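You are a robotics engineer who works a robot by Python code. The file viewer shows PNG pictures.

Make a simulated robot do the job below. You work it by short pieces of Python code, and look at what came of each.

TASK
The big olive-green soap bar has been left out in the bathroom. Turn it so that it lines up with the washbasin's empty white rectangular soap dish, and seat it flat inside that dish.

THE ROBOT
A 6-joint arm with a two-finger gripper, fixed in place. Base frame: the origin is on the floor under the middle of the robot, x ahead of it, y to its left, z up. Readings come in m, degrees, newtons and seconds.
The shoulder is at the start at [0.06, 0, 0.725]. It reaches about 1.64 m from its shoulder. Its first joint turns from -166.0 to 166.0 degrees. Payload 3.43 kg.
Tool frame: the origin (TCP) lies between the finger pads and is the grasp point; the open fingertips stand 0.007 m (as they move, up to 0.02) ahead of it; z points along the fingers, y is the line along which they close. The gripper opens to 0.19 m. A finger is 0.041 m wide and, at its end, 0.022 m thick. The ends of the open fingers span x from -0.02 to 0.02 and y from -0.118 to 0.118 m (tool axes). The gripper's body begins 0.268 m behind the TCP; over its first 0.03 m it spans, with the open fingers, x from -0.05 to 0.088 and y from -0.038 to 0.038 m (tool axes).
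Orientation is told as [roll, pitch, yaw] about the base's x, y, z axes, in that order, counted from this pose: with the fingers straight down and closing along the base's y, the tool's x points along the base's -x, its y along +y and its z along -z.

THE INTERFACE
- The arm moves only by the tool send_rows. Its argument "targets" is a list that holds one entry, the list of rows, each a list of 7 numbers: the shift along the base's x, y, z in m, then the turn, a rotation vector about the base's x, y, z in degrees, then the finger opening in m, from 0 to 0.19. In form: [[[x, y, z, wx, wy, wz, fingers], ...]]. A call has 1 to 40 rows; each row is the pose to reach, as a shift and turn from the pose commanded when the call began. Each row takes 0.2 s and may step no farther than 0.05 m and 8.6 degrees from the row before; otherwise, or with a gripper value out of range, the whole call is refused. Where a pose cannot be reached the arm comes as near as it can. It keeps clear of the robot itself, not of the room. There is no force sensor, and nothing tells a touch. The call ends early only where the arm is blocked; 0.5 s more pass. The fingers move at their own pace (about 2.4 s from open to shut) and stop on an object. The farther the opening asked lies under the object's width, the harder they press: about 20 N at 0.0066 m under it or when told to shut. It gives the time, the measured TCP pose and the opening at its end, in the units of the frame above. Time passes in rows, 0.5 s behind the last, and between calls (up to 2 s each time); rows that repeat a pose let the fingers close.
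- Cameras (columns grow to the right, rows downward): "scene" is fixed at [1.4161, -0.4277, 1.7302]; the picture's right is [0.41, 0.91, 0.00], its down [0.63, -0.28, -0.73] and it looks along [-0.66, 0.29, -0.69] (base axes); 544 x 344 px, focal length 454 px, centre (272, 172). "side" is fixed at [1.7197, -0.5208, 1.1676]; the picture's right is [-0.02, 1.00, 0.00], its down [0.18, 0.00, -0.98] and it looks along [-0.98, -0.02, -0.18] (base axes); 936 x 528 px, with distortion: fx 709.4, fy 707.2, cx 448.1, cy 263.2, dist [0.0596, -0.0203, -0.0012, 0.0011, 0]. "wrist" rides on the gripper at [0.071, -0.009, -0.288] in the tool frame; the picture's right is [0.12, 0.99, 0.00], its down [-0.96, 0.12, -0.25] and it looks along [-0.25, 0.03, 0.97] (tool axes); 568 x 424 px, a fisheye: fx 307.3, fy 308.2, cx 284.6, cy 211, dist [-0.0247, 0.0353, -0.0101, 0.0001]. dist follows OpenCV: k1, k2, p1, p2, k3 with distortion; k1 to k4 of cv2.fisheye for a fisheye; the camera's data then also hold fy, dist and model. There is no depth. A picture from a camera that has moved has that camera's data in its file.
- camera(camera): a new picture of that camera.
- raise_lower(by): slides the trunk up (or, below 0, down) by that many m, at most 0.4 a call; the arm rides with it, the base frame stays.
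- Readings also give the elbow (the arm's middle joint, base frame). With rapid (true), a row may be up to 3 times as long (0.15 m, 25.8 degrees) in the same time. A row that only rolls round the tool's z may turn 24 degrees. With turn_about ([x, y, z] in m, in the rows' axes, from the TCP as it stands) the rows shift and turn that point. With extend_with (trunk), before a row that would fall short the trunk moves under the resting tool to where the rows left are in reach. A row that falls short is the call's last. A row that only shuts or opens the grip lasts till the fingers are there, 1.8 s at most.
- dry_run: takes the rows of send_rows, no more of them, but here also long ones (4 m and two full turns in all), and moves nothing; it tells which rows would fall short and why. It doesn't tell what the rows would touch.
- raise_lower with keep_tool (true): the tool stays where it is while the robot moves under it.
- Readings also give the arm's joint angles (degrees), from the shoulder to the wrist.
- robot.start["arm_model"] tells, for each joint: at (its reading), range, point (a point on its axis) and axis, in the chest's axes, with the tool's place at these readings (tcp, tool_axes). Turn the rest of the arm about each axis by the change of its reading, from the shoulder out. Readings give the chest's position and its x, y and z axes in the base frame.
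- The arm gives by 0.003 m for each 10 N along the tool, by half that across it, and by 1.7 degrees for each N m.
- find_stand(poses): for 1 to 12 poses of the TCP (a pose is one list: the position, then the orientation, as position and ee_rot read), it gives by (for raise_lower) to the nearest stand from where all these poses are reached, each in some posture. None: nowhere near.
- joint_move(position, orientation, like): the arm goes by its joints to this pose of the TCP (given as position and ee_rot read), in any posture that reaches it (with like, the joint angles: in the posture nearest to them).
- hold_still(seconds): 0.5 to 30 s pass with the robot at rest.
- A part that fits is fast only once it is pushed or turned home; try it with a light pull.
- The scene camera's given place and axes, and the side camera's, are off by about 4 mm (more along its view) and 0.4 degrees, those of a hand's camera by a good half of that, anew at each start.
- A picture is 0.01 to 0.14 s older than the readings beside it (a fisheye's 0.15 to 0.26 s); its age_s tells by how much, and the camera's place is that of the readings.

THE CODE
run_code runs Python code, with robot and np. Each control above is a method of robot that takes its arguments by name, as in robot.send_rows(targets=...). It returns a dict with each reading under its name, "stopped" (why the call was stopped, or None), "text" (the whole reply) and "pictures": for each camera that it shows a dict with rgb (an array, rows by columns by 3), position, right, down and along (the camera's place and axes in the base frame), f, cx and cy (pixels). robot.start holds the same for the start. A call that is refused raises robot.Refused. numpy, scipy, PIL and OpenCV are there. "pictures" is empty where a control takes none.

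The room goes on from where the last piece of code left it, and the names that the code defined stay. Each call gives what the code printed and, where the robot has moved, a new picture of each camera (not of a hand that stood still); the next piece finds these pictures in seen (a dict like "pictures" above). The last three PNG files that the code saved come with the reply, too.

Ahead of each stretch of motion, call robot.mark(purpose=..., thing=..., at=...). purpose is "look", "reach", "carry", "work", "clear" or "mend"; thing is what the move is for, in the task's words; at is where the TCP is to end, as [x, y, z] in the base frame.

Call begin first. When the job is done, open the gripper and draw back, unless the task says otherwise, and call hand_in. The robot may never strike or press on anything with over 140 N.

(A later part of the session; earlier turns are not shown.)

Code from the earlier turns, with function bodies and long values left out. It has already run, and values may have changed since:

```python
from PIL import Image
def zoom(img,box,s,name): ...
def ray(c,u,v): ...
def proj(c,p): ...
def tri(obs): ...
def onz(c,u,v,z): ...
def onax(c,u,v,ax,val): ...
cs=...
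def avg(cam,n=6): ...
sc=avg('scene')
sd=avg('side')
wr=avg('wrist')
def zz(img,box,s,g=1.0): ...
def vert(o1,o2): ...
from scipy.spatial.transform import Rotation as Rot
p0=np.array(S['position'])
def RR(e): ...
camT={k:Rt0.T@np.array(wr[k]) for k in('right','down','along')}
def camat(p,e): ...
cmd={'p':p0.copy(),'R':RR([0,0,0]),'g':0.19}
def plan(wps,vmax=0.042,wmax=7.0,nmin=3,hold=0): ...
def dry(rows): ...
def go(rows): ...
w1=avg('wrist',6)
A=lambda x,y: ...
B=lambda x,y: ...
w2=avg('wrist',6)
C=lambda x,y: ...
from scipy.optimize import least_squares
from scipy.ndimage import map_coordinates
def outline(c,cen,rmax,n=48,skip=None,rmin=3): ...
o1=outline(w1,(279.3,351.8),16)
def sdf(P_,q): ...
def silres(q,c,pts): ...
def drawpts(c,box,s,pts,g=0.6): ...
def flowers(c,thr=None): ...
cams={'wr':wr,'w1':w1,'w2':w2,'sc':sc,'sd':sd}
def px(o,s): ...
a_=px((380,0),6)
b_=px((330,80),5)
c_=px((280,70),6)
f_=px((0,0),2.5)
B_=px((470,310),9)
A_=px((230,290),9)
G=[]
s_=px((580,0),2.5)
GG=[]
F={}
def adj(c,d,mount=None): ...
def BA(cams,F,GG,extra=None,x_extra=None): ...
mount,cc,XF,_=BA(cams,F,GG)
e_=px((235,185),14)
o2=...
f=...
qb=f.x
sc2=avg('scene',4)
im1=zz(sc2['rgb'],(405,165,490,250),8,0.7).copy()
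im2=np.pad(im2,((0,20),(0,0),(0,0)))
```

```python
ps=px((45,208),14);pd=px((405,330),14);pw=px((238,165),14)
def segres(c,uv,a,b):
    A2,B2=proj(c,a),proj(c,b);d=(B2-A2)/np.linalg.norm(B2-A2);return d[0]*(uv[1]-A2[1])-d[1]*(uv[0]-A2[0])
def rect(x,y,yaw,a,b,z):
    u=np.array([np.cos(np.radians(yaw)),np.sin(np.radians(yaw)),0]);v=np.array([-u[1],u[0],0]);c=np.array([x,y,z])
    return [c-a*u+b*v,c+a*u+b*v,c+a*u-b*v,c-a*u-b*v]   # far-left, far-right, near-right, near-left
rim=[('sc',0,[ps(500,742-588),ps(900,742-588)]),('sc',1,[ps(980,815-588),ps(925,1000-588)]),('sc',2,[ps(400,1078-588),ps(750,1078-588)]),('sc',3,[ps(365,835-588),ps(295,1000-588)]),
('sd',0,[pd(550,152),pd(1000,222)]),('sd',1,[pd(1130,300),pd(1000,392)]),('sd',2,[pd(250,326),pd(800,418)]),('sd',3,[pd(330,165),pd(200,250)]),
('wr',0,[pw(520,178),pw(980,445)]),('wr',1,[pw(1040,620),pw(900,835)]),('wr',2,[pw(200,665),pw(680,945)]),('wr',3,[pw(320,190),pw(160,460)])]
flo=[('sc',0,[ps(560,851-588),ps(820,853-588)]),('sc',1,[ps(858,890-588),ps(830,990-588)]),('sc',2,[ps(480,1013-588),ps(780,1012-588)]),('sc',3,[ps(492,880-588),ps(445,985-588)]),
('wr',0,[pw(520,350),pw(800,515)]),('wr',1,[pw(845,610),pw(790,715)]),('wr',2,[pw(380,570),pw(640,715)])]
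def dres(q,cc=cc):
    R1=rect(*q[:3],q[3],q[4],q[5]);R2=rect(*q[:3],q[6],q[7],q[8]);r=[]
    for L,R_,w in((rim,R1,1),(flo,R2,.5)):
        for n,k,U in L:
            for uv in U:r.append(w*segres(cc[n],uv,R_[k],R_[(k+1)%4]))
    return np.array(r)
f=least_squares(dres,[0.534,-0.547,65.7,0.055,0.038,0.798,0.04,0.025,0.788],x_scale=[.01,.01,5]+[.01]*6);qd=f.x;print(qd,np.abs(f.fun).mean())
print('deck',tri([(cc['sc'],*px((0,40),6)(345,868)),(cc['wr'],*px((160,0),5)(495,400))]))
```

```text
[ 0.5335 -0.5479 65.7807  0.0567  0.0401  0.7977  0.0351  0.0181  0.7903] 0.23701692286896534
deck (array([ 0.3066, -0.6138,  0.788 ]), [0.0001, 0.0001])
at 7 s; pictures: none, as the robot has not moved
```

```python
yawB=33.0;uB=np.array([np.cos(np.radians(yawB)),np.sin(np.radians(yawB)),0])
pP=np.array([1.175,0.268,0.905])-0.042*uB
rows=plan([([1.05,0.222,0.948],[0,-34,29],0.074),(pP,[0,-30,yawB],0.074)],vmax=0.028)
for r_ in rows:r_[6]=0.074
print(np.array(rows));dry(rows)
r=go(rows)
w3=avg('wrist',6)
Image.fromarray(zz(w3['rgb'],(0,0,568,424),2.5,0.7)).save('a.png')
Image.fromarray(zz(w3['rgb'],(225,150,345,250),10,0.6)).save('b.png')
```

```text
[[ 0.0057  0.0006 -0.0002 -0.1262  0.2675  0.3929  0.074 ]
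 [ 0.0226  0.0027 -0.0015 -0.5011  1.0527  1.5366  0.074 ]
 [ 0.05    0.0067 -0.0057 -1.1132  2.2948  3.2958  0.074 ]
 [ 0.0765  0.0113 -0.0112 -1.7073  3.4367  4.8161  0.074 ]
 [ 0.1021  0.0166 -0.0186 -2.2843  4.4854  6.1203  0.074 ]
 [ 0.127   0.0226 -0.0293 -2.8473  5.4691  7.3001  0.074 ]
 [ 0.1511  0.0293 -0.0428 -3.395   6.376   8.3168  0.074 ]
 [ 0.1652  0.0336 -0.0518 -3.7157  6.878   8.8316  0.074 ]
 [ 0.1698  0.0351 -0.055  -3.8212  7.0378  8.9854  0.074 ]]
9 every row is in reach
time_s: 9.1
position: [1.1403, 0.2446, 0.9066]
ee_rot: [0.0, -29.9, 33.1]
opening: 0.0743
joint angles: [-8.3, 30.8, 0.0, 69.2, 15.2, 53.4, -31.0]
elbow: [0.4594, 0.0566, 1.311]
joints allow a turn about the tool's z of: [200.0, -140.0]
trunk travel left (down, up): [-0.1, 0.14]
chest position: [-0.0004, 0.0006, 0.726]
chest axes: [[1.0, 0.0, -0.0001], [0.0, 1.0, -0.0002], [0.0001, 0.0002, 1.0]]
at 9 s; pictures: scene, wrist, side, a.png, b.png
```

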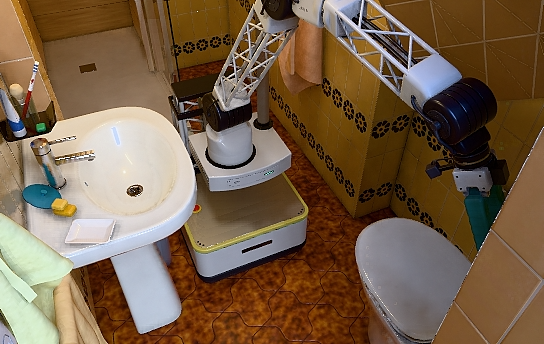

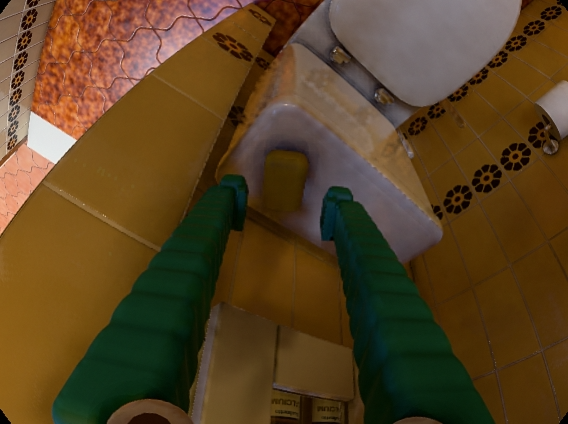

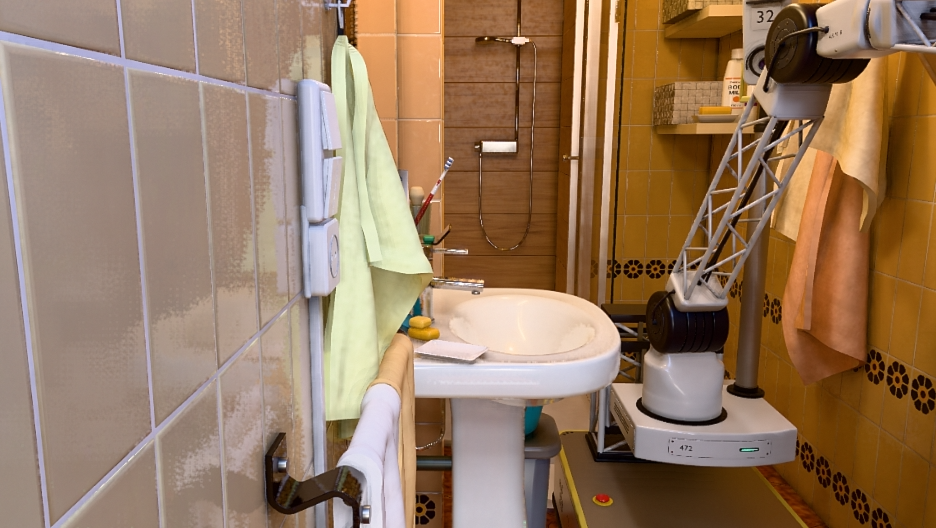

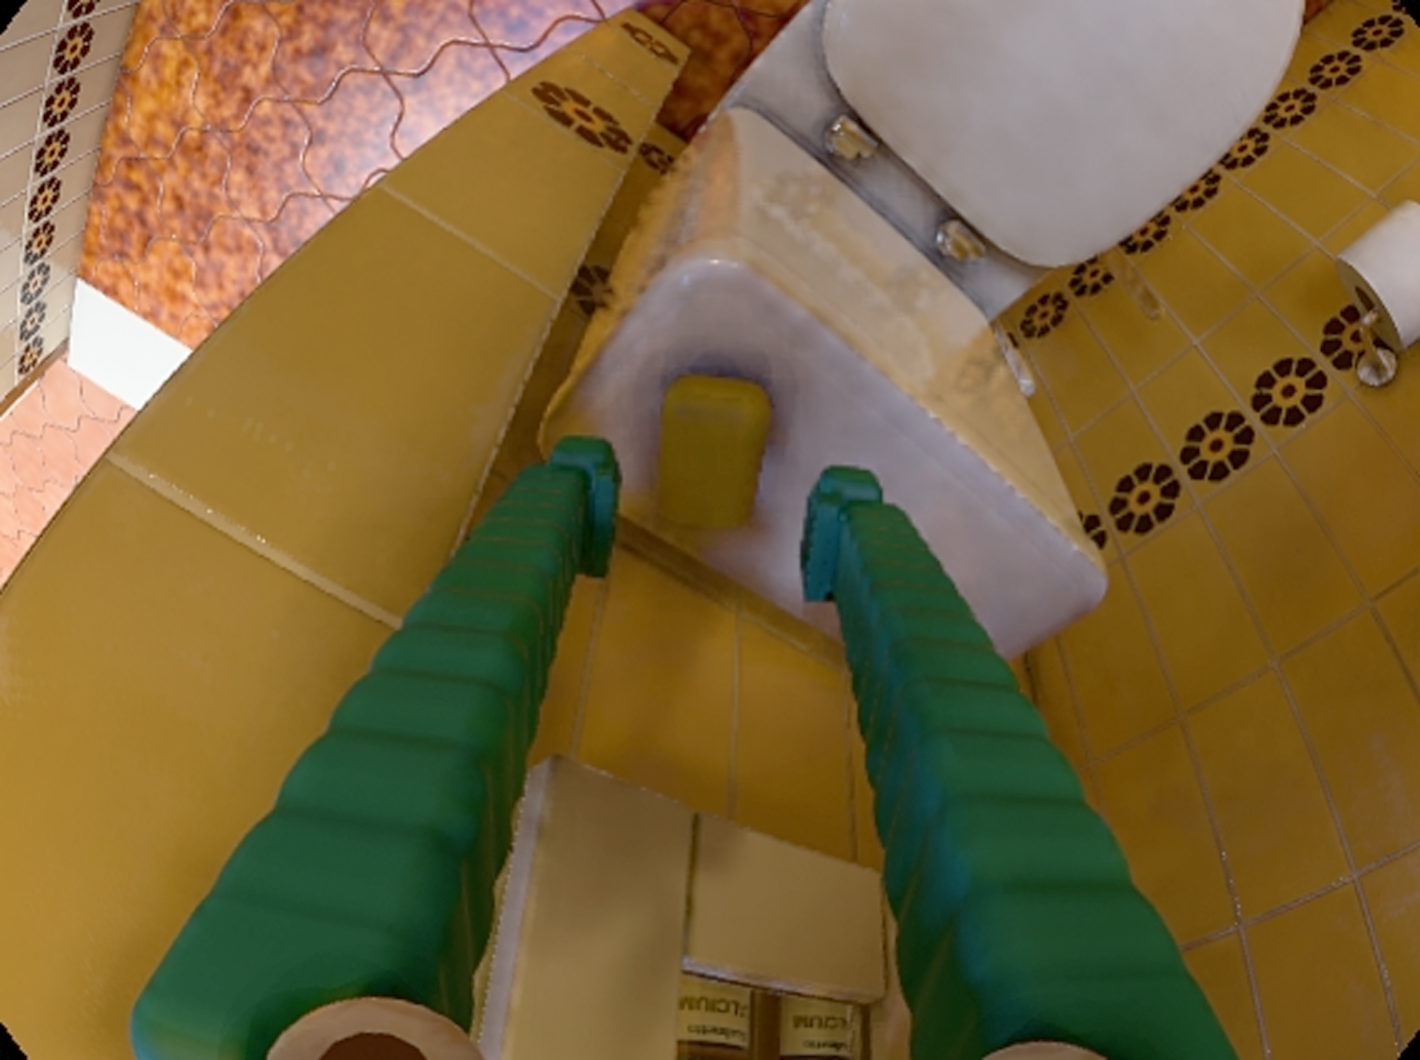

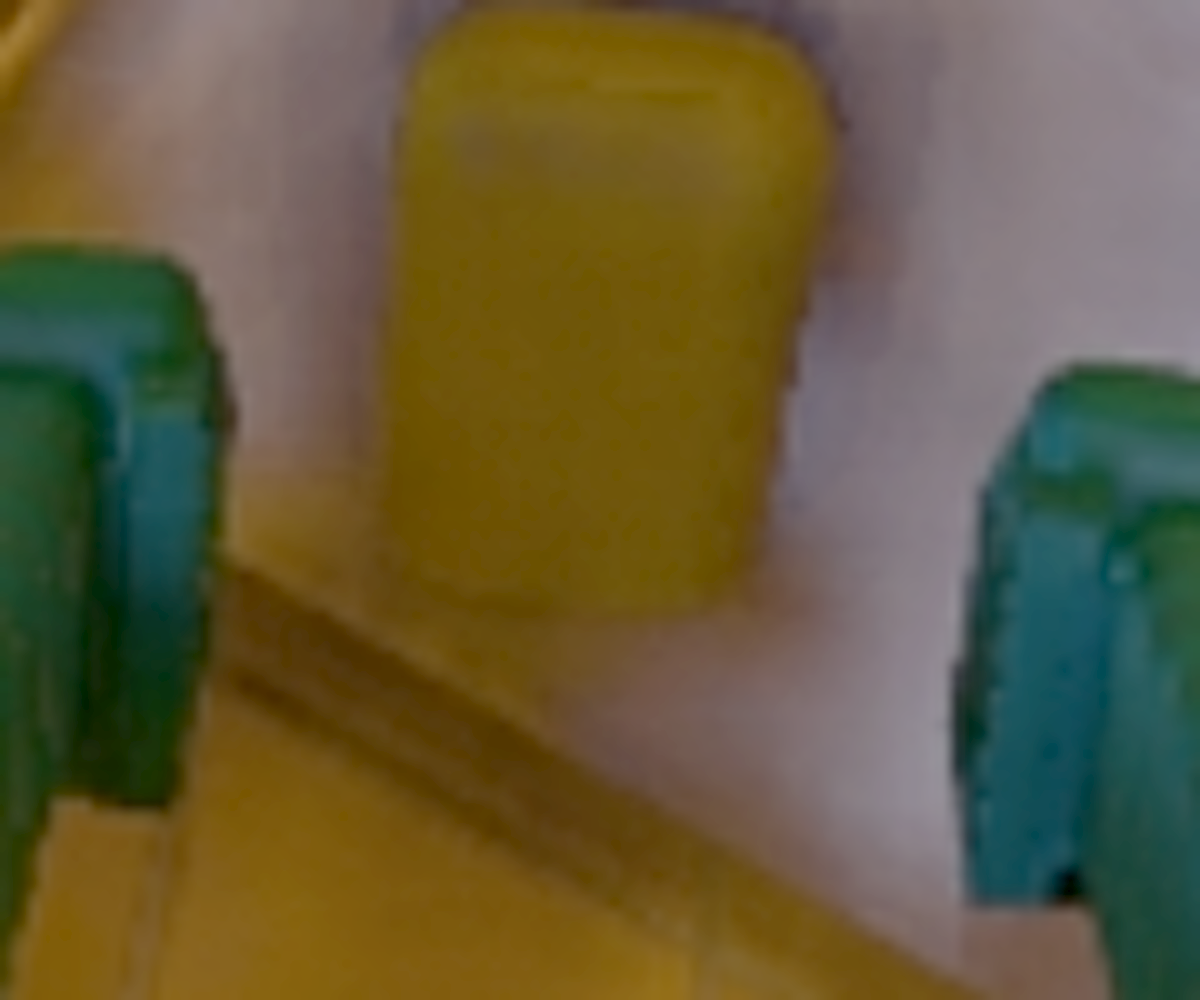

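```python
cams['w3']=w3
def refine(c,uv,r=1.6):
    g=c['rgb'][...,1].astype(float)+c['rgb'][...,0];u,v=uv
    for it in range(5):
        yy,xx=np.mgrid[-r:r+.01:.25,-r:r+.01:.25];val=map_coordinates(g,[v+yy,u+xx],order=3);m=(xx**2+yy**2<=r*r)
        w=np.maximum(np.percentile(val[m],75)-val,0)*m;u+=(w*xx).sum()/w.sum();v+=(w*yy).sum()/w.sum()
    return (u,v)
GG3=list(GG)
for q in[(1145,498),(1217,446),(1289,392),(1044,315),(1091,277),(1245,149),(1290,108),(1335,70),(1378,33)]:
    uv=f_(*q);u2=refine(w3,uv);p=onax(w3,*uv,1,0.767);i=round((p[0]-0.28)/0.1);print(np.array(u2)-uv,p)
    GG3.append(('w3',u2 if np.linalg.norm(np.array(u2)-uv)<0.8 else uv,0,1,i,int(p[2]>0.35)))
F3={k:list(v) for k,v in F.items()}
F3['stubfl'].append(('w3',refine(w3,f_(582,118)),.8));F3['stubj'].append(('w3',f_(383,186),.6));F3['stubj2'].append(('w3',f_(108,452),.6));F3['cab'].append(('w3',f_(556,755),.6))
F3['stubin']=[('w1',A_(268,392),.5),('w3',f_(558,297),.6)]
F3['cabj']=[('w2',f_(612,807),.8),('w3',f_(697,813),.8)]
g_=px((225,150),10)
o3=np.array([g_(*q) for q in[(470,12),(540,6),(640,13),(740,25),(790,45),(822,88),(836,135),(830,200),(812,280),(796,360),(780,440),(764,520),(748,580),(715,606),(650,614),(560,614),(470,608),(420,590),(390,545),(384,470),(386,380),(390,280),(396,180),(404,100),(428,45)]])
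def silfast(q,c,pts):
    R_=[ray(c,u,v) for u,v in pts];o=R_[0][0];d=np.array([x[1] for x in R_]);t0=d@(np.array(q[:3])-o)
    t=t0[:,None]+np.linspace(-.06,.06,161);return sdf(o+t[...,None]*d[:,None,:],q).min(1)/t0*307
def ex(cc_,q):
    return np.r_[silfast(q,cc_['w3'],o3)/0.6,silfast(q,cc_['w2'],o2)/0.6,(silfast(q,cc_['w1'],o1)-0.2)/0.7,(q[7]-0.008)/0.003]
import time;t=time.time()
mount,cc,XF,qb=BA(cams,F3,GG3,ex,qb);print(qb,time.time()-t,'bottom',qb[2]-qb[6])
for n,o in(('w1',o1),('w2',o2),('w3',o3)):print(n,silfast(qb,cc[n],o).round(1))
```

```text
[ 0.2047 -0.1172] [1.078  0.767  0.5449]
[ 0.4979 -0.4126] [0.9787 0.767  0.544 ]
[ 0.7442 -1.152 ] [0.8787 0.767  0.5436]
[ 0.0396 -0.0029] [1.08   0.767  0.1387]
[ 1.2206 -1.2758] [0.9868 0.767  0.1398]
[-0.8978 -0.2302] [0.6757 0.767  0.1394]
[0.0569 0.0047] [0.5749 0.767  0.1333]
[-0.0983 -0.1236] [0.4745 0.767  0.1334]
[-0.2443 -0.1779] [0.3724 0.767  0.1328]
rms 0.6198352091890285 mount [ 0.0008 -0.0004 -0.0006 -0.033  -0.081   0.2717] grid [   0.2802    0.7682    0.1562    0.5577    0.5488 -168.3852    0.0896]
wr [ 0.0003 -0.0001  0.0002 -0.0557 -0.0713 -0.1959]
w1 [-0.0005 -0.0002 -0.0003  0.3769 -0.106   0.13  ]
w2 [ 0.0003  0.0003 -0.0001 -0.0944  0.0275 -0.036 ]
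sc [ 0.0006  0.0016  0.0001 -0.1501  0.3434  0.0244]
sd [-0.0014  0.0005  0.0017 -0.0129 -0.1071  0.116 ]
w3 [ 0.0001 -0.      0.0001 -0.0383  0.1243  0.2038]
dish0 [ 0.4764 -0.5822  0.7985]
dish1 [ 0.5216 -0.4822  0.7977]
dish2 [ 0.5912 -0.5118  0.7969]
dish3 [ 0.5452 -0.6126  0.7976]
green [ 0.247  -0.6008  0.9561]
brush [ 0.1914 -0.5554  1.1148]
button [1.1753 0.3805 0.7987]
cab [1.1437 0.2023 1.0238]
stubfl [1.1567 0.1109 0.5491]
stubj [1.1573 0.0558 0.7995]
stubj2 [1.157  0.0535 0.9985]
drain [ 0.2823 -0.4108  0.6575]
plug [ 0.3652 -0.6427  0.8265]
towel [ 0.7791 -0.5676  0.9805]
stubin [1.1526 0.1569 0.8066]
cabj [1.1439 0.251  1.0239]
[ 1.1775  0.2686  0.8111 33.3367  0.0445  0.0263  0.0151  0.013 ] 14.56059193611145 bottom 0.7959622552978735
w1 [ 0.5  0.5  0.6  0.4  0.4  0.2  0.4  0.2  0.1  0.1  0.1  0.2 -0.3 -0.1
 -0.2 -0.1 -0.3  0.1  0.4  0.3  0.2 -0.2 -0.1  0.3  0.4  0.5  0.7  0.3
  0.4  0.5  0.6  0.2  0.   0.3  0.1  0.3  0.1  0.3]
w2 [ 0.2 -0.  -0.2 -0.2 -0.1 -0.1 -0.1  0.2  0.2  0.2 -0.1 -0.1 -0.1  0.1
 -0.3 -0.1 -0.   0.2  0.1  0.1  0.1 -0.  -0.3 -0.6]
w3 [-0.1 -0.2  0.1  0.1  0.1 -0.1  0.3  0.4  0.1 -0.1 -0.3 -0.4 -0.1 -0.4
 -0.6  0.4  0.7  0.5 -0.2 -0.3  0.1  0.3  0.4  0.3 -0.1]
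at 9 s; pictures: none, as the robot has not moved
```

```python
def toolframe(c):
    # tool pose that belongs to a raw wrist picture
    M=np.array([c['right'],c['down'],c['along']]).T@np.linalg.inv(np.array([camT['right'],camT['down'],camT['along']]).T)
    return np.array(c['position'])-M@camT['pos'],M
T3,M3=toolframe(w3);c3=adj(w3,np.zeros(6),mount)
for q in[(232,410),(215,600),(182,780),(985,490),(958,720),(972,890),(100,803),(1030,903),(100,248),(1110,365)]:
    o,d=ray(c3,*g_(*q));o=M3.T@(o-T3);d=M3.T@d;print(q,[o+d*(z-o[2])/d[2] for z in(-0.02,0.0,0.02)])
yawB=33.3;uB=np.array([np.cos(np.radians(yawB)),np.sin(np.radians(yawB)),0])
pG=np.array([qb[0],qb[1],0.829])+0.001*uB
rows=plan([(pG,[0,-30,yawB],0.074)],vmax=0.02);dry(rows)
r=go(rows)
w4=avg('wrist',6)
Image.fromarray(zz(w4['rgb'],(215,140,355,270),9,0.6)).save('b.png')
```

```text
(232, 410) [array([ 0.0164, -0.0359, -0.02  ]), array([ 0.0125, -0.0379,  0.    ]), array([ 0.0085, -0.04  ,  0.02  ])]
(215, 600) [array([-0.0011, -0.036 , -0.02  ]), array([-0.0064, -0.038 ,  0.    ]), array([-0.0117, -0.04  ,  0.02  ])]
(182, 780) [array([-0.0185, -0.0377, -0.02  ]), array([-0.0251, -0.0398,  0.    ]), array([-0.0317, -0.0419,  0.02  ])]
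(985, 490) [array([ 0.0169,  0.032 , -0.02  ]), array([0.0129, 0.035 , 0.    ]), array([0.0089, 0.0381, 0.02  ])]
(958, 720) [array([-0.0047,  0.0326, -0.02  ]), array([-0.0103,  0.0357,  0.    ]), array([-0.0158,  0.0388,  0.02  ])]
(972, 890) [array([-0.0209,  0.0363, -0.02  ]), array([-0.0276,  0.0397,  0.    ]), array([-0.0344,  0.043 ,  0.02  ])]
(100, 803) [array([-0.0217, -0.0452, -0.02  ]), array([-0.0285, -0.0479,  0.    ]), array([-0.0353, -0.0506,  0.02  ])]
(1030, 903) [array([-0.0216,  0.042 , -0.02  ]), array([-0.0284,  0.0458,  0.    ]), array([-0.0352,  0.0495,  0.02  ])]
(100, 248) [array([ 0.0298, -0.0491, -0.02  ]), array([ 0.0268, -0.0521,  0.    ]), array([ 0.0238, -0.0551,  0.02  ])]
(1110, 365) [array([ 0.0295,  0.0416, -0.02  ]), array([0.0265, 0.0454, 0.    ]), array([0.0235, 0.0492, 0.02  ])]
7 every row is in reach
time_s: 10.8
position: [1.1786, 0.2676, 0.829]
ee_rot: [-0.1, -29.9, 33.1]
opening: 0.0743
joint angles: [-9.4, 35.5, 0.0, 69.3, 15.5, 48.5, -31.3]
elbow: [0.5022, 0.0735, 1.2788]
joints allow a turn about the tool's z of: [200.0, -140.0]
trunk travel left (down, up): [-0.1, 0.14]
chest position: [-0.0003, 0.0006, 0.726]
chest axes: [[1.0, 0.0, -0.0002], [0.0, 1.0, -0.0001], [0.0002, 0.0001, 1.0]]
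at 11 s; pictures: scene, wrist, side, b.png
```

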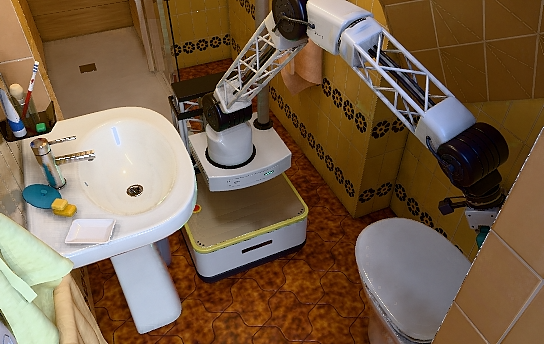

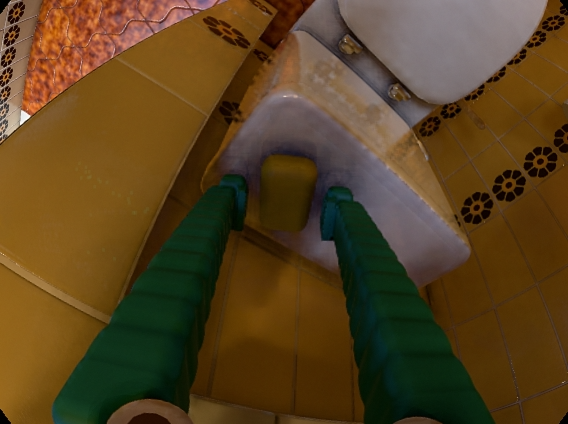

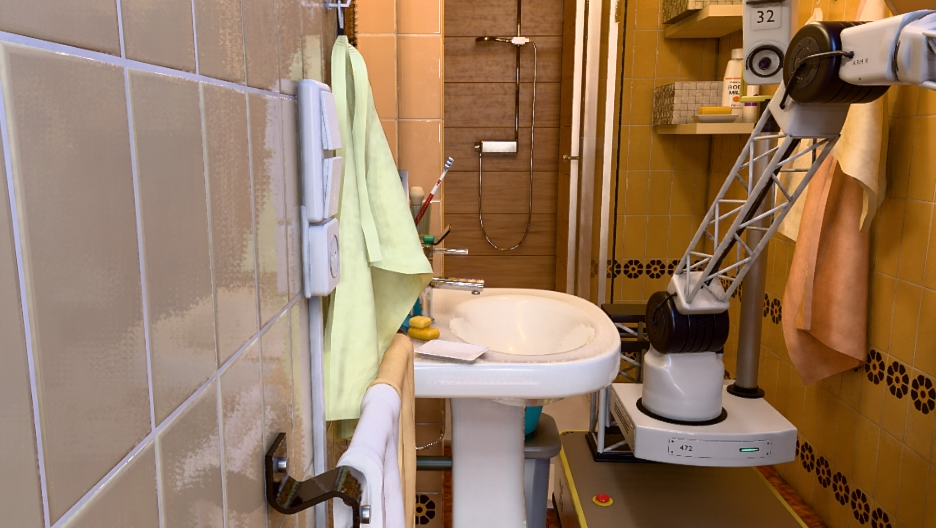

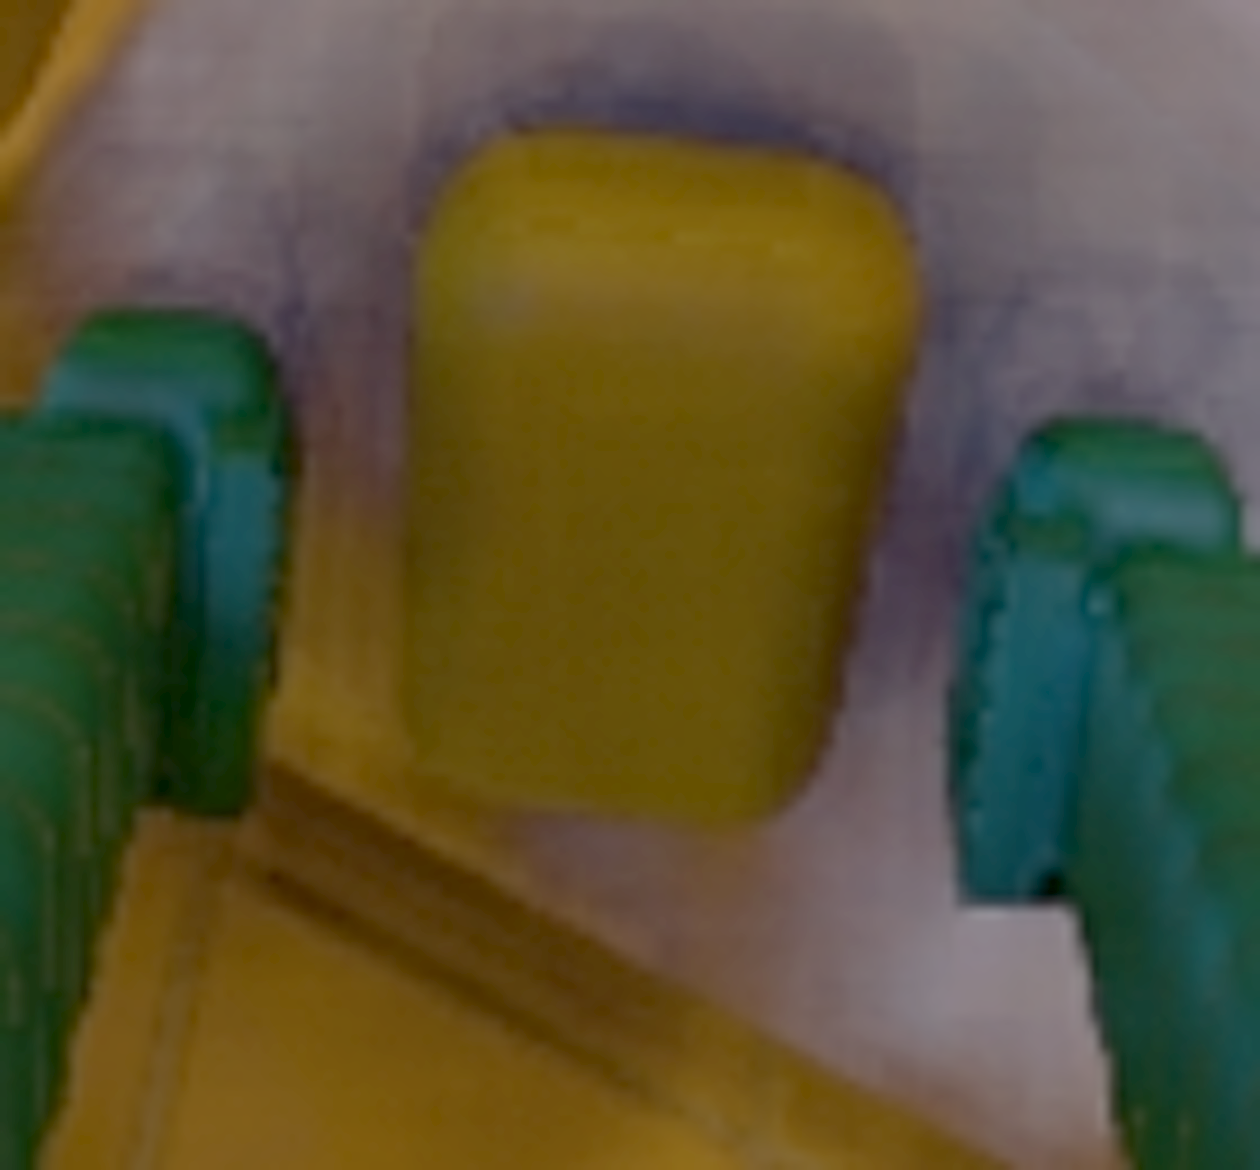

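```python
r=go([[0,0,0,0,0,0,0.04]])
w5=avg('wrist',4)
Image.fromarray(zz(w5['rgb'],(215,140,355,270),9,0.6)).save('b.png')
```

```text
time_s: 11.8
position: [1.1782, 0.2693, 0.8301]
ee_rot: [-0.1, -29.9, 33.1]
opening: 0.054
joint angles: [-9.4, 35.4, 0.0, 69.2, 15.5, 48.5, -31.3]
elbow: [0.5022, 0.0735, 1.2788]
joints allow a turn about the tool's z of: [200.0, -140.0]
trunk travel left (down, up): [-0.1, 0.14]
chest position: [-0.0003, 0.0005, 0.726]
chest axes: [[1.0, 0.0001, -0.0001], [-0.0001, 1.0, -0.0001], [0.0001, 0.0001, 1.0]]
at 12 s; pictures: scene, wrist, side, b.png
```

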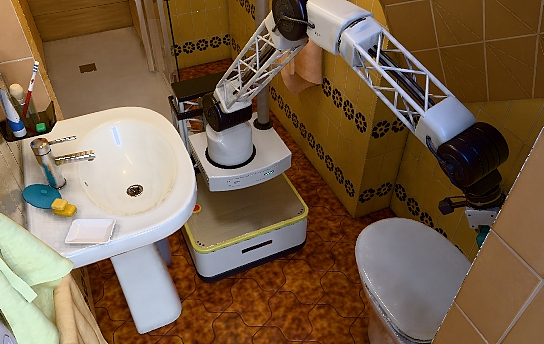

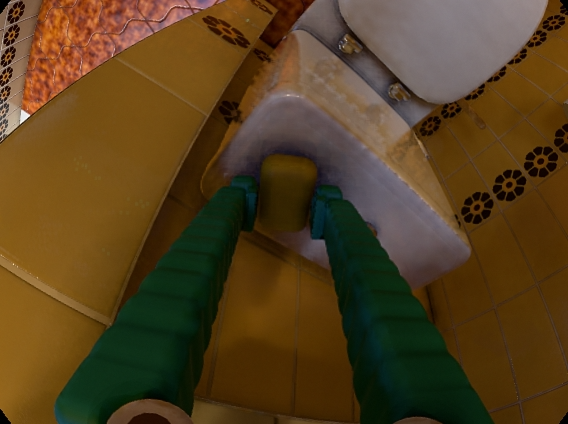

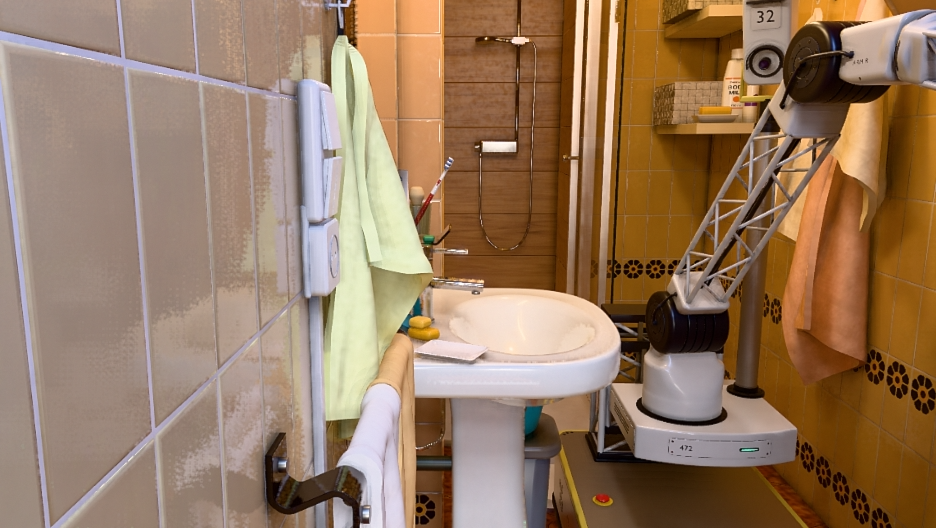

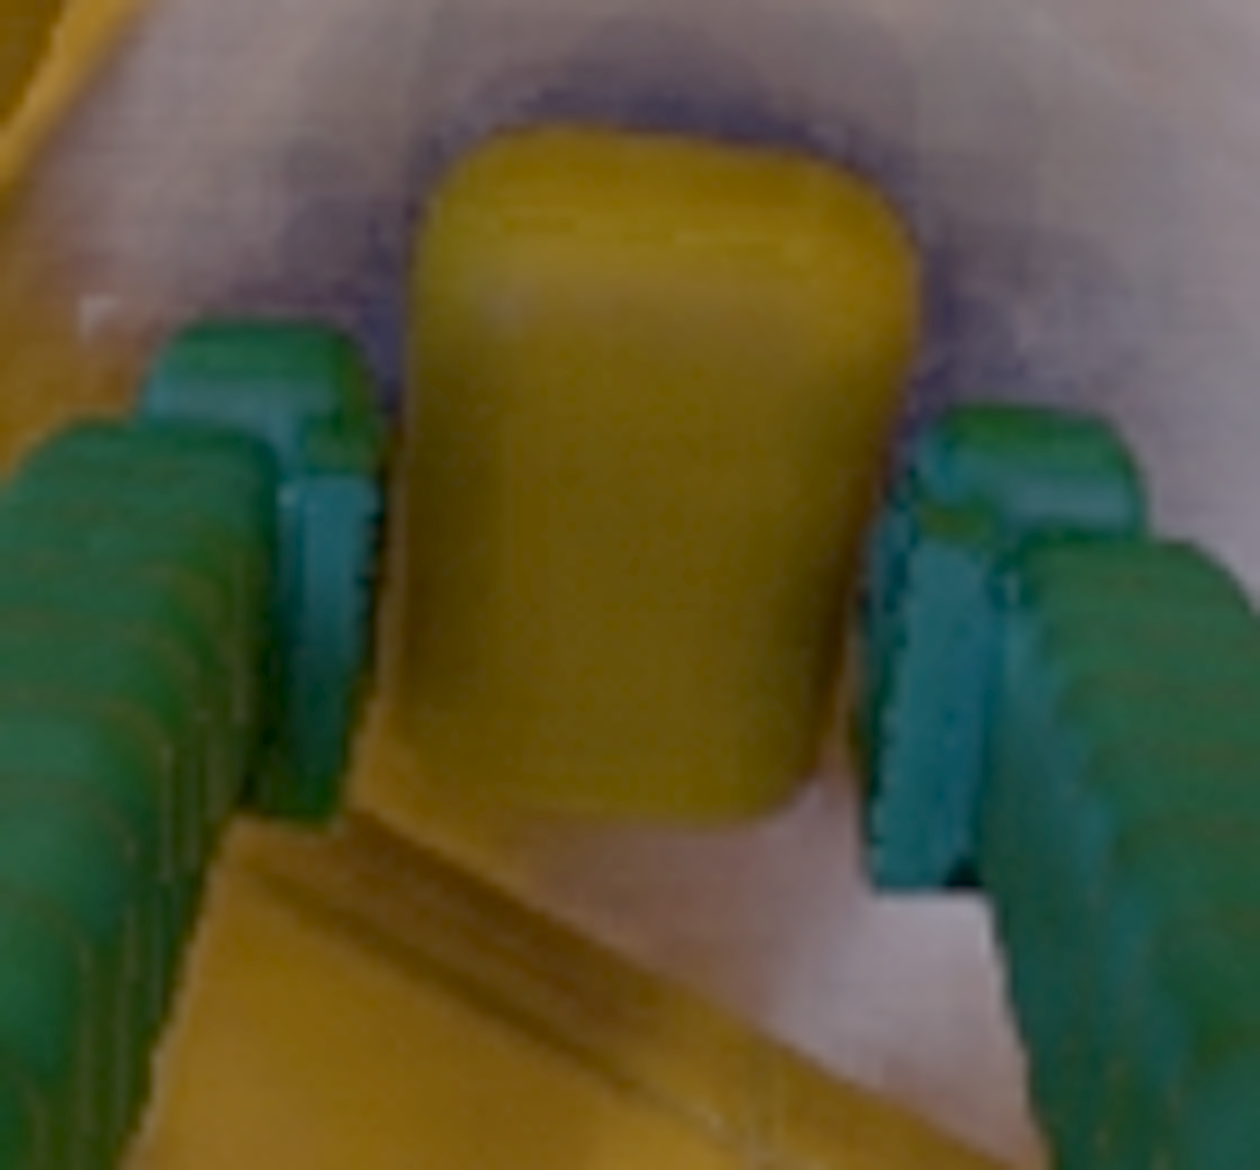

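```python
rr=robot.camera(camera='wrist');print(rr['text'])
w5=avg('wrist',6)
Image.fromarray(zz(w5['rgb'],(240,145,335,250),12,0.55)).save('b.png')
h_=px((215,140),9)
o4=np.array([h_(*q) for q in[(500,137),(560,127),(640,131),(740,143),(820,155),(875,183),(910,235),(922,295),(912,370),(893,470),(872,570),(850,670),(830,745),(805,795),(755,823),(680,822),(590,812),(402,700),(404,560),(408,430),(412,310),(422,230),(455,172)]])
c4=adj(w4,np.zeros(6),mount)
print(silfast(qb,c4,o4).round(1))
```

```text
taken
[-0.   0.3  0.8  0.7  0.5  0.2 -0.1  0.2  0.2  0.4  0.4  0.3 -0.2 -0.2
 -0.7 -0.9 -0.9 -1.  -0.4 -0.1  0.2  0.  -0.4]
at 12 s; pictures: b.png
```

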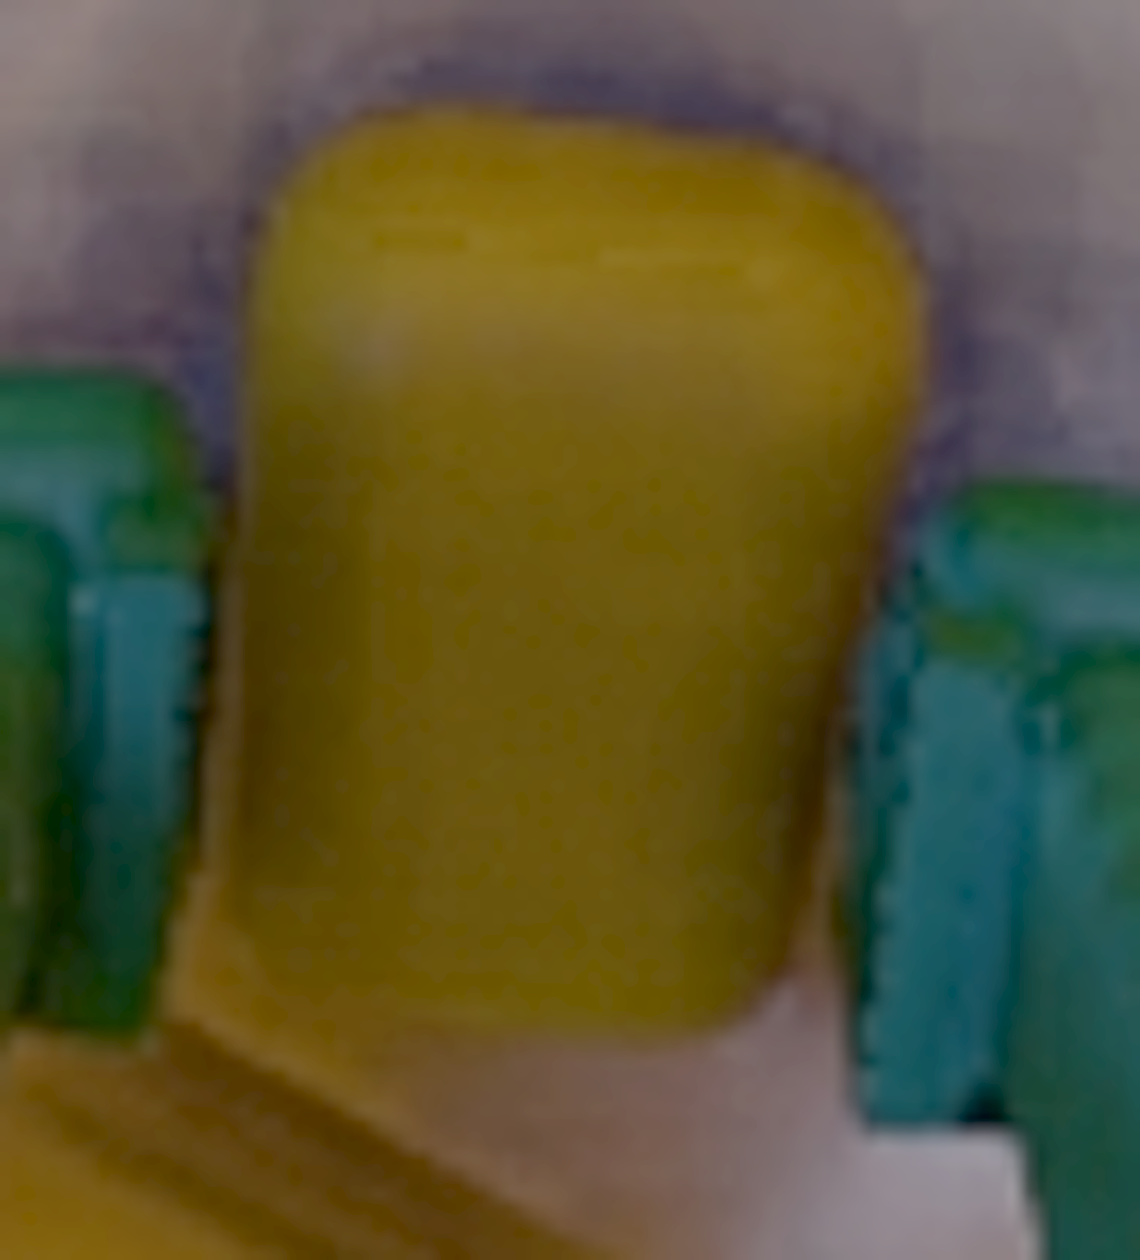

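```python
robot.mark(purpose="carry",thing="big olive-green soap bar",at=[0.5335,-0.548,0.824])
p1=pG+[0,0,0.045]-0.02*uB
rows=plan([(pG+[0,0,0.012]-0.002*uB,[0,-30,yawB],0.04),(p1,[0,-30,yawB],0.04)],vmax=0.02);print(np.array(rows))
r=go(rows)
w6=avg('wrist',4)
Image.fromarray(np.hstack([zz(w5['rgb'],(240,145,335,250),8,0.55),zz(w6['rgb'],(240,145,335,250),8,0.55)])).save('b.png')
```

```text
[[-0.0004 -0.0002  0.0039 -0.      0.      0.      0.04  ]
 [-0.0023 -0.0015  0.0149 -0.      0.      0.      0.04  ]
 [-0.0087 -0.0057  0.0322 -0.      0.      0.      0.04  ]
 [-0.0145 -0.0095  0.0419 -0.      0.      0.      0.04  ]
 [-0.0167 -0.011   0.045  -0.      0.      0.      0.04  ]]
time_s: 13.2
position: [1.1622, 0.2571, 0.8754]
ee_rot: [-0.1, -29.9, 33.1]
opening: 0.054
joint angles: [-8.9, 33.2, 0.0, 68.5, 15.1, 51.5, -30.8]
elbow: [0.4841, 0.0654, 1.2924]
joints allow a turn about the tool's z of: [200.0, -140.0]
trunk travel left (down, up): [-0.1, 0.14]
chest position: [-0.0003, 0.0005, 0.726]
chest axes: [[1.0, 0.0, -0.0001], [0.0, 1.0, -0.0001], [0.0001, 0.0001, 1.0]]
at 13 s; pictures: scene, wrist, side, b.png
```

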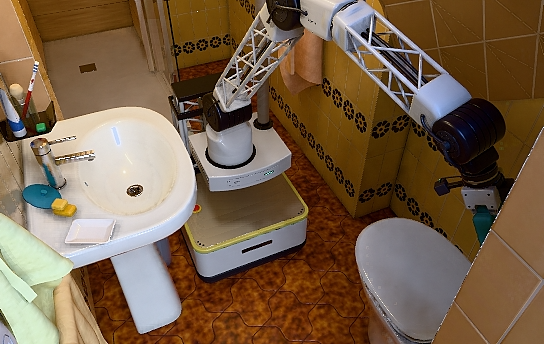

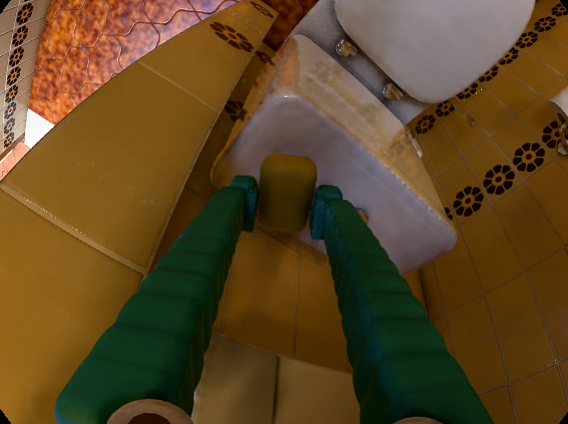

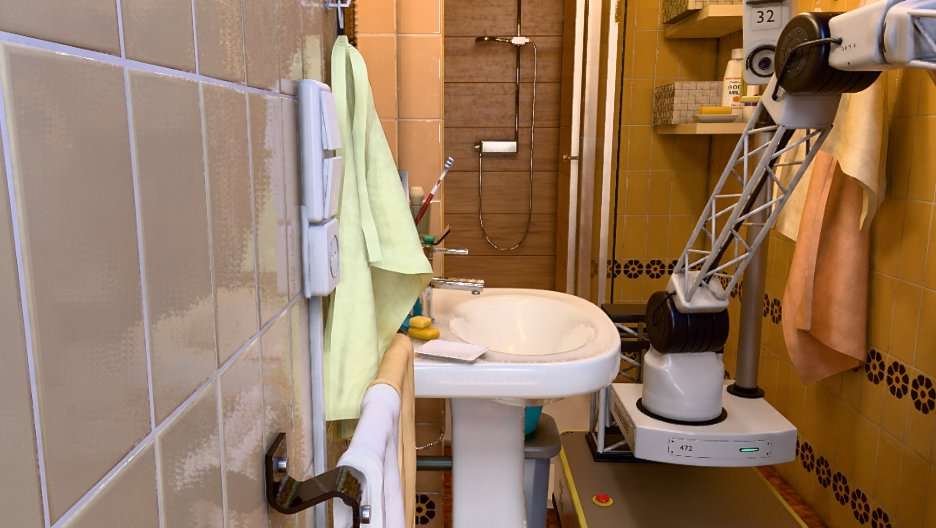

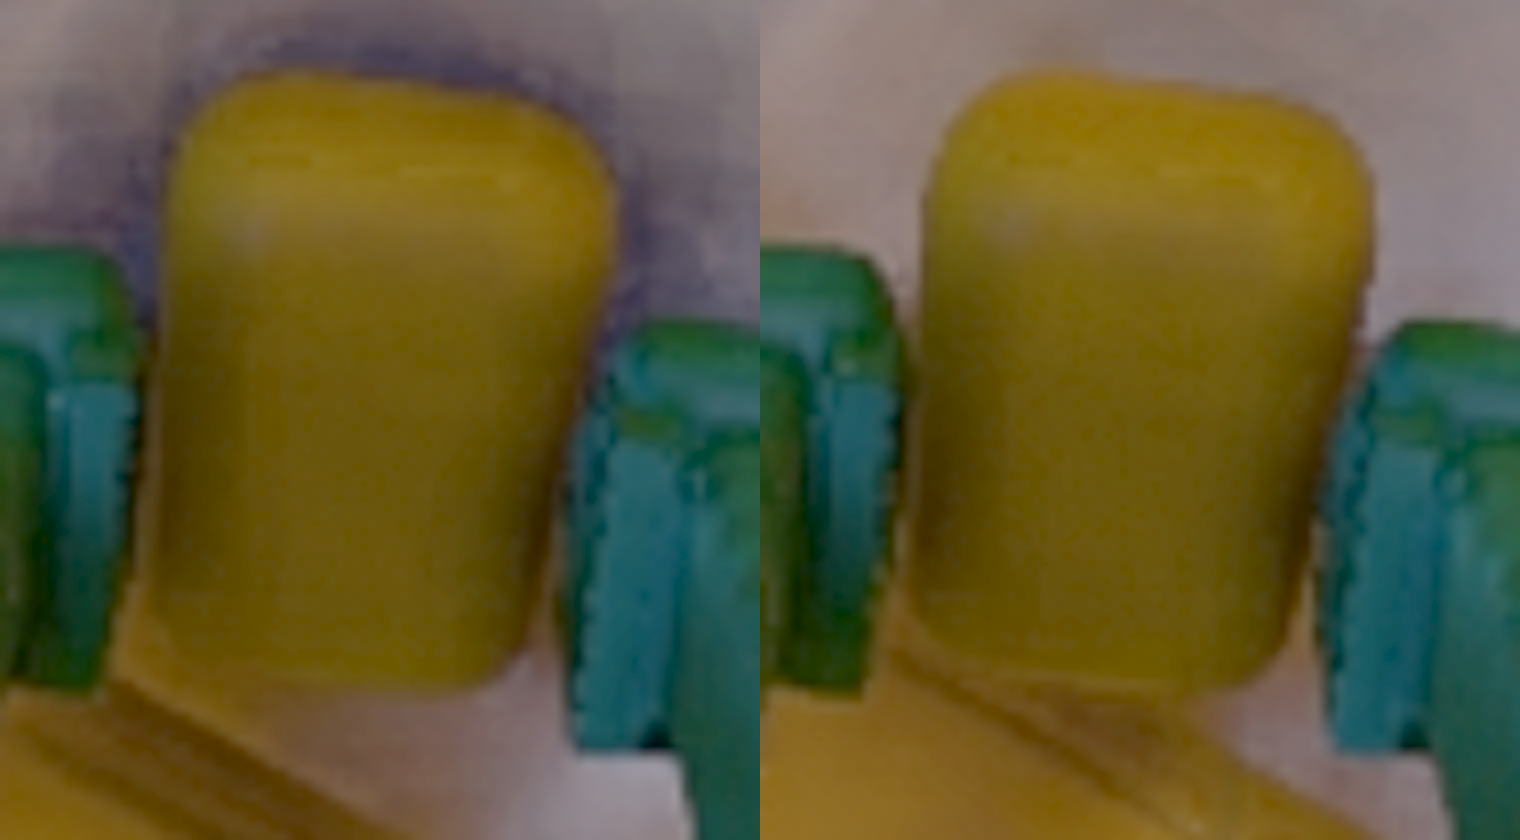

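```python
yawD=qd[2]-180
uD=np.array([np.cos(np.radians(yawD)),np.sin(np.radians(yawD)),0])
pH=np.array([qd[0],qd[1],0.846])+0.001*uD
wps=[(pG+[0,0,0.095]-0.09*uB,[0,-30,yawB],0.04),
     (pG+[0,0,0.115]-0.17*uB,[0,-30,27],0.04),
     ([0.86,-0.04,0.955],[0,-30,-22],0.04),
     ([0.66,-0.34,0.94],[0,-30,-88],0.04),
     (pH+[0,0,0.045]-0.035*uD,[0,-30,yawD],0.04),
     (pH,[0,-30,yawD],0.04)]
rows=plan(wps,vmax=0.04,wmax=7.0);a=np.array(rows)
print(np.c_[a[:,:3]+cmd['p'],(Rot.from_rotvec(a[:,3:6],degrees=True)*cmd['R']).as_euler('xyz',degrees=True)])
dry(rows)
```

```text
[[   1.1567    0.2549    0.8799    0.      -30.       33.3   ]
 [   1.1412    0.2448    0.8965    0.      -30.       33.3   ]
 [   1.1136    0.2266    0.9184    0.      -30.       33.3   ]
 [   1.0829    0.2072    0.9322    0.      -30.       32.415 ]
 [   1.0496    0.186     0.9419   -0.      -30.       28.79  ]
 [   1.0202    0.1616    0.9457   -0.      -30.       24.5078]
 [   0.9929    0.134     0.9483   -0.      -30.       18.9576]
 [   0.9669    0.1041    0.9505    0.      -30.       12.2665]
 [   0.9418    0.0725    0.9523   -0.      -30.        4.7993]
 [   0.9177    0.0399    0.9536    0.      -30.       -3.0792]
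 [   0.8941    0.0072    0.9545    0.      -30.      -11.0044]
 [   0.8709   -0.0251    0.9549   -0.      -30.      -18.6113]
 [   0.848    -0.0564    0.9549    0.      -30.      -25.6996]
 [   0.8257   -0.0876    0.9546    0.      -30.      -32.9005]
 [   0.804    -0.1189    0.9538    0.      -30.      -40.2477]
 [   0.7828   -0.1504    0.9527    0.      -30.      -47.6517]
 [   0.762    -0.1819    0.9513   -0.      -30.      -55.0228]
 [   0.7414   -0.2136    0.9495    0.      -30.      -62.2718]
 [   0.7209   -0.2454    0.9475    0.      -30.      -69.3091]
 [   0.7004   -0.2773    0.9452    0.      -30.      -76.0451]
 [   0.6798   -0.3093    0.9426    0.      -30.      -82.3905]
 [   0.659    -0.3415    0.9399   -0.      -30.      -88.2576]
 [   0.6368   -0.375     0.9358   -0.      -30.      -94.3835]
 [   0.6135   -0.4099    0.9296    0.      -30.     -100.8541]
 [   0.5905   -0.4446    0.921     0.      -30.     -106.8364]
 [   0.5696   -0.4775    0.9101    0.      -30.     -111.4976]
 [   0.5525   -0.5072    0.8966    0.      -30.     -114.0045]
 [   0.5402   -0.532     0.8749    0.      -30.     -114.2193]
 [   0.5347   -0.5448    0.8533    0.      -30.     -114.2193]
 [   0.5331   -0.5488    0.846     0.      -30.     -114.2193]]
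30 every row is in reach
at 13 s; pictures: scene, wrist, side
```

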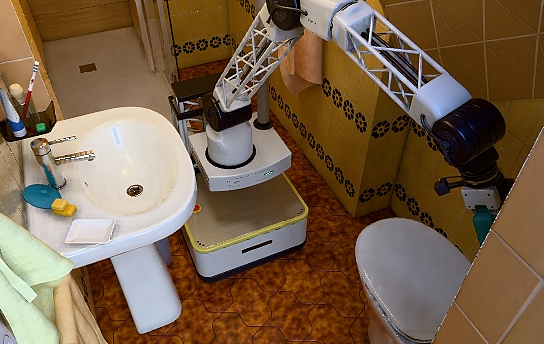

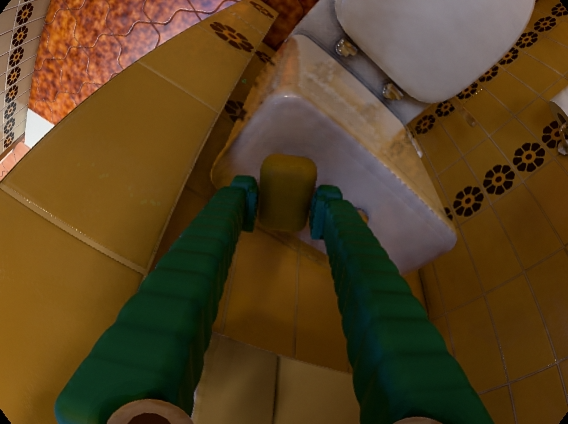

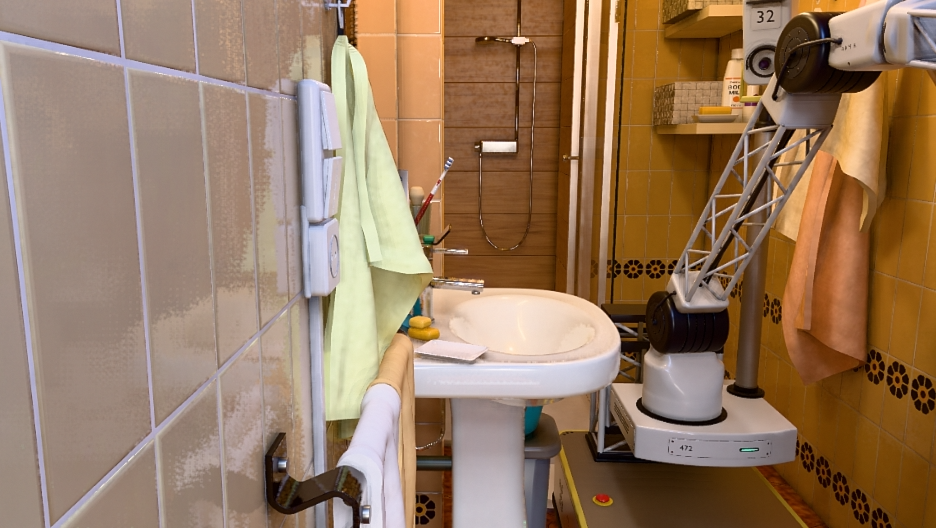

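```python
r=go(rows)
w7=avg('wrist',5);sc7=avg('scene',5);sd7=avg('side',5)
Image.fromarray(np.vstack([zz(sd7['rgb'],(405,310,495,372),13,1.0),zz(sc7['rgb'],(45,198,135,255),13,1.0)])).save('a.png')
Image.fromarray(zz(w7['rgb'],(215,115,360,260),9,1.3)).save('b.png')
```

```text
time_s: 19.5
position: [0.533, -0.5483, 0.8468]
ee_rot: [-0.4, -30.1, -114.0]
opening: 0.054
joint angles: [32.7, 11.9, 0.0, 106.6, -34.3, 61.8, 98.1]
elbow: [0.2218, -0.1044, 1.4078]
joints allow a turn about the tool's z of: [70.0, -270.0]
trunk travel left (down, up): [-0.1, 0.14]
chest position: [-0.0003, 0.0004, 0.726]
chest axes: [[1.0, 0.0, -0.0001], [0.0, 1.0, 0.0001], [0.0001, -0.0001, 1.0]]
at 20 s; pictures: scene, wrist, side, a.png, b.png
```

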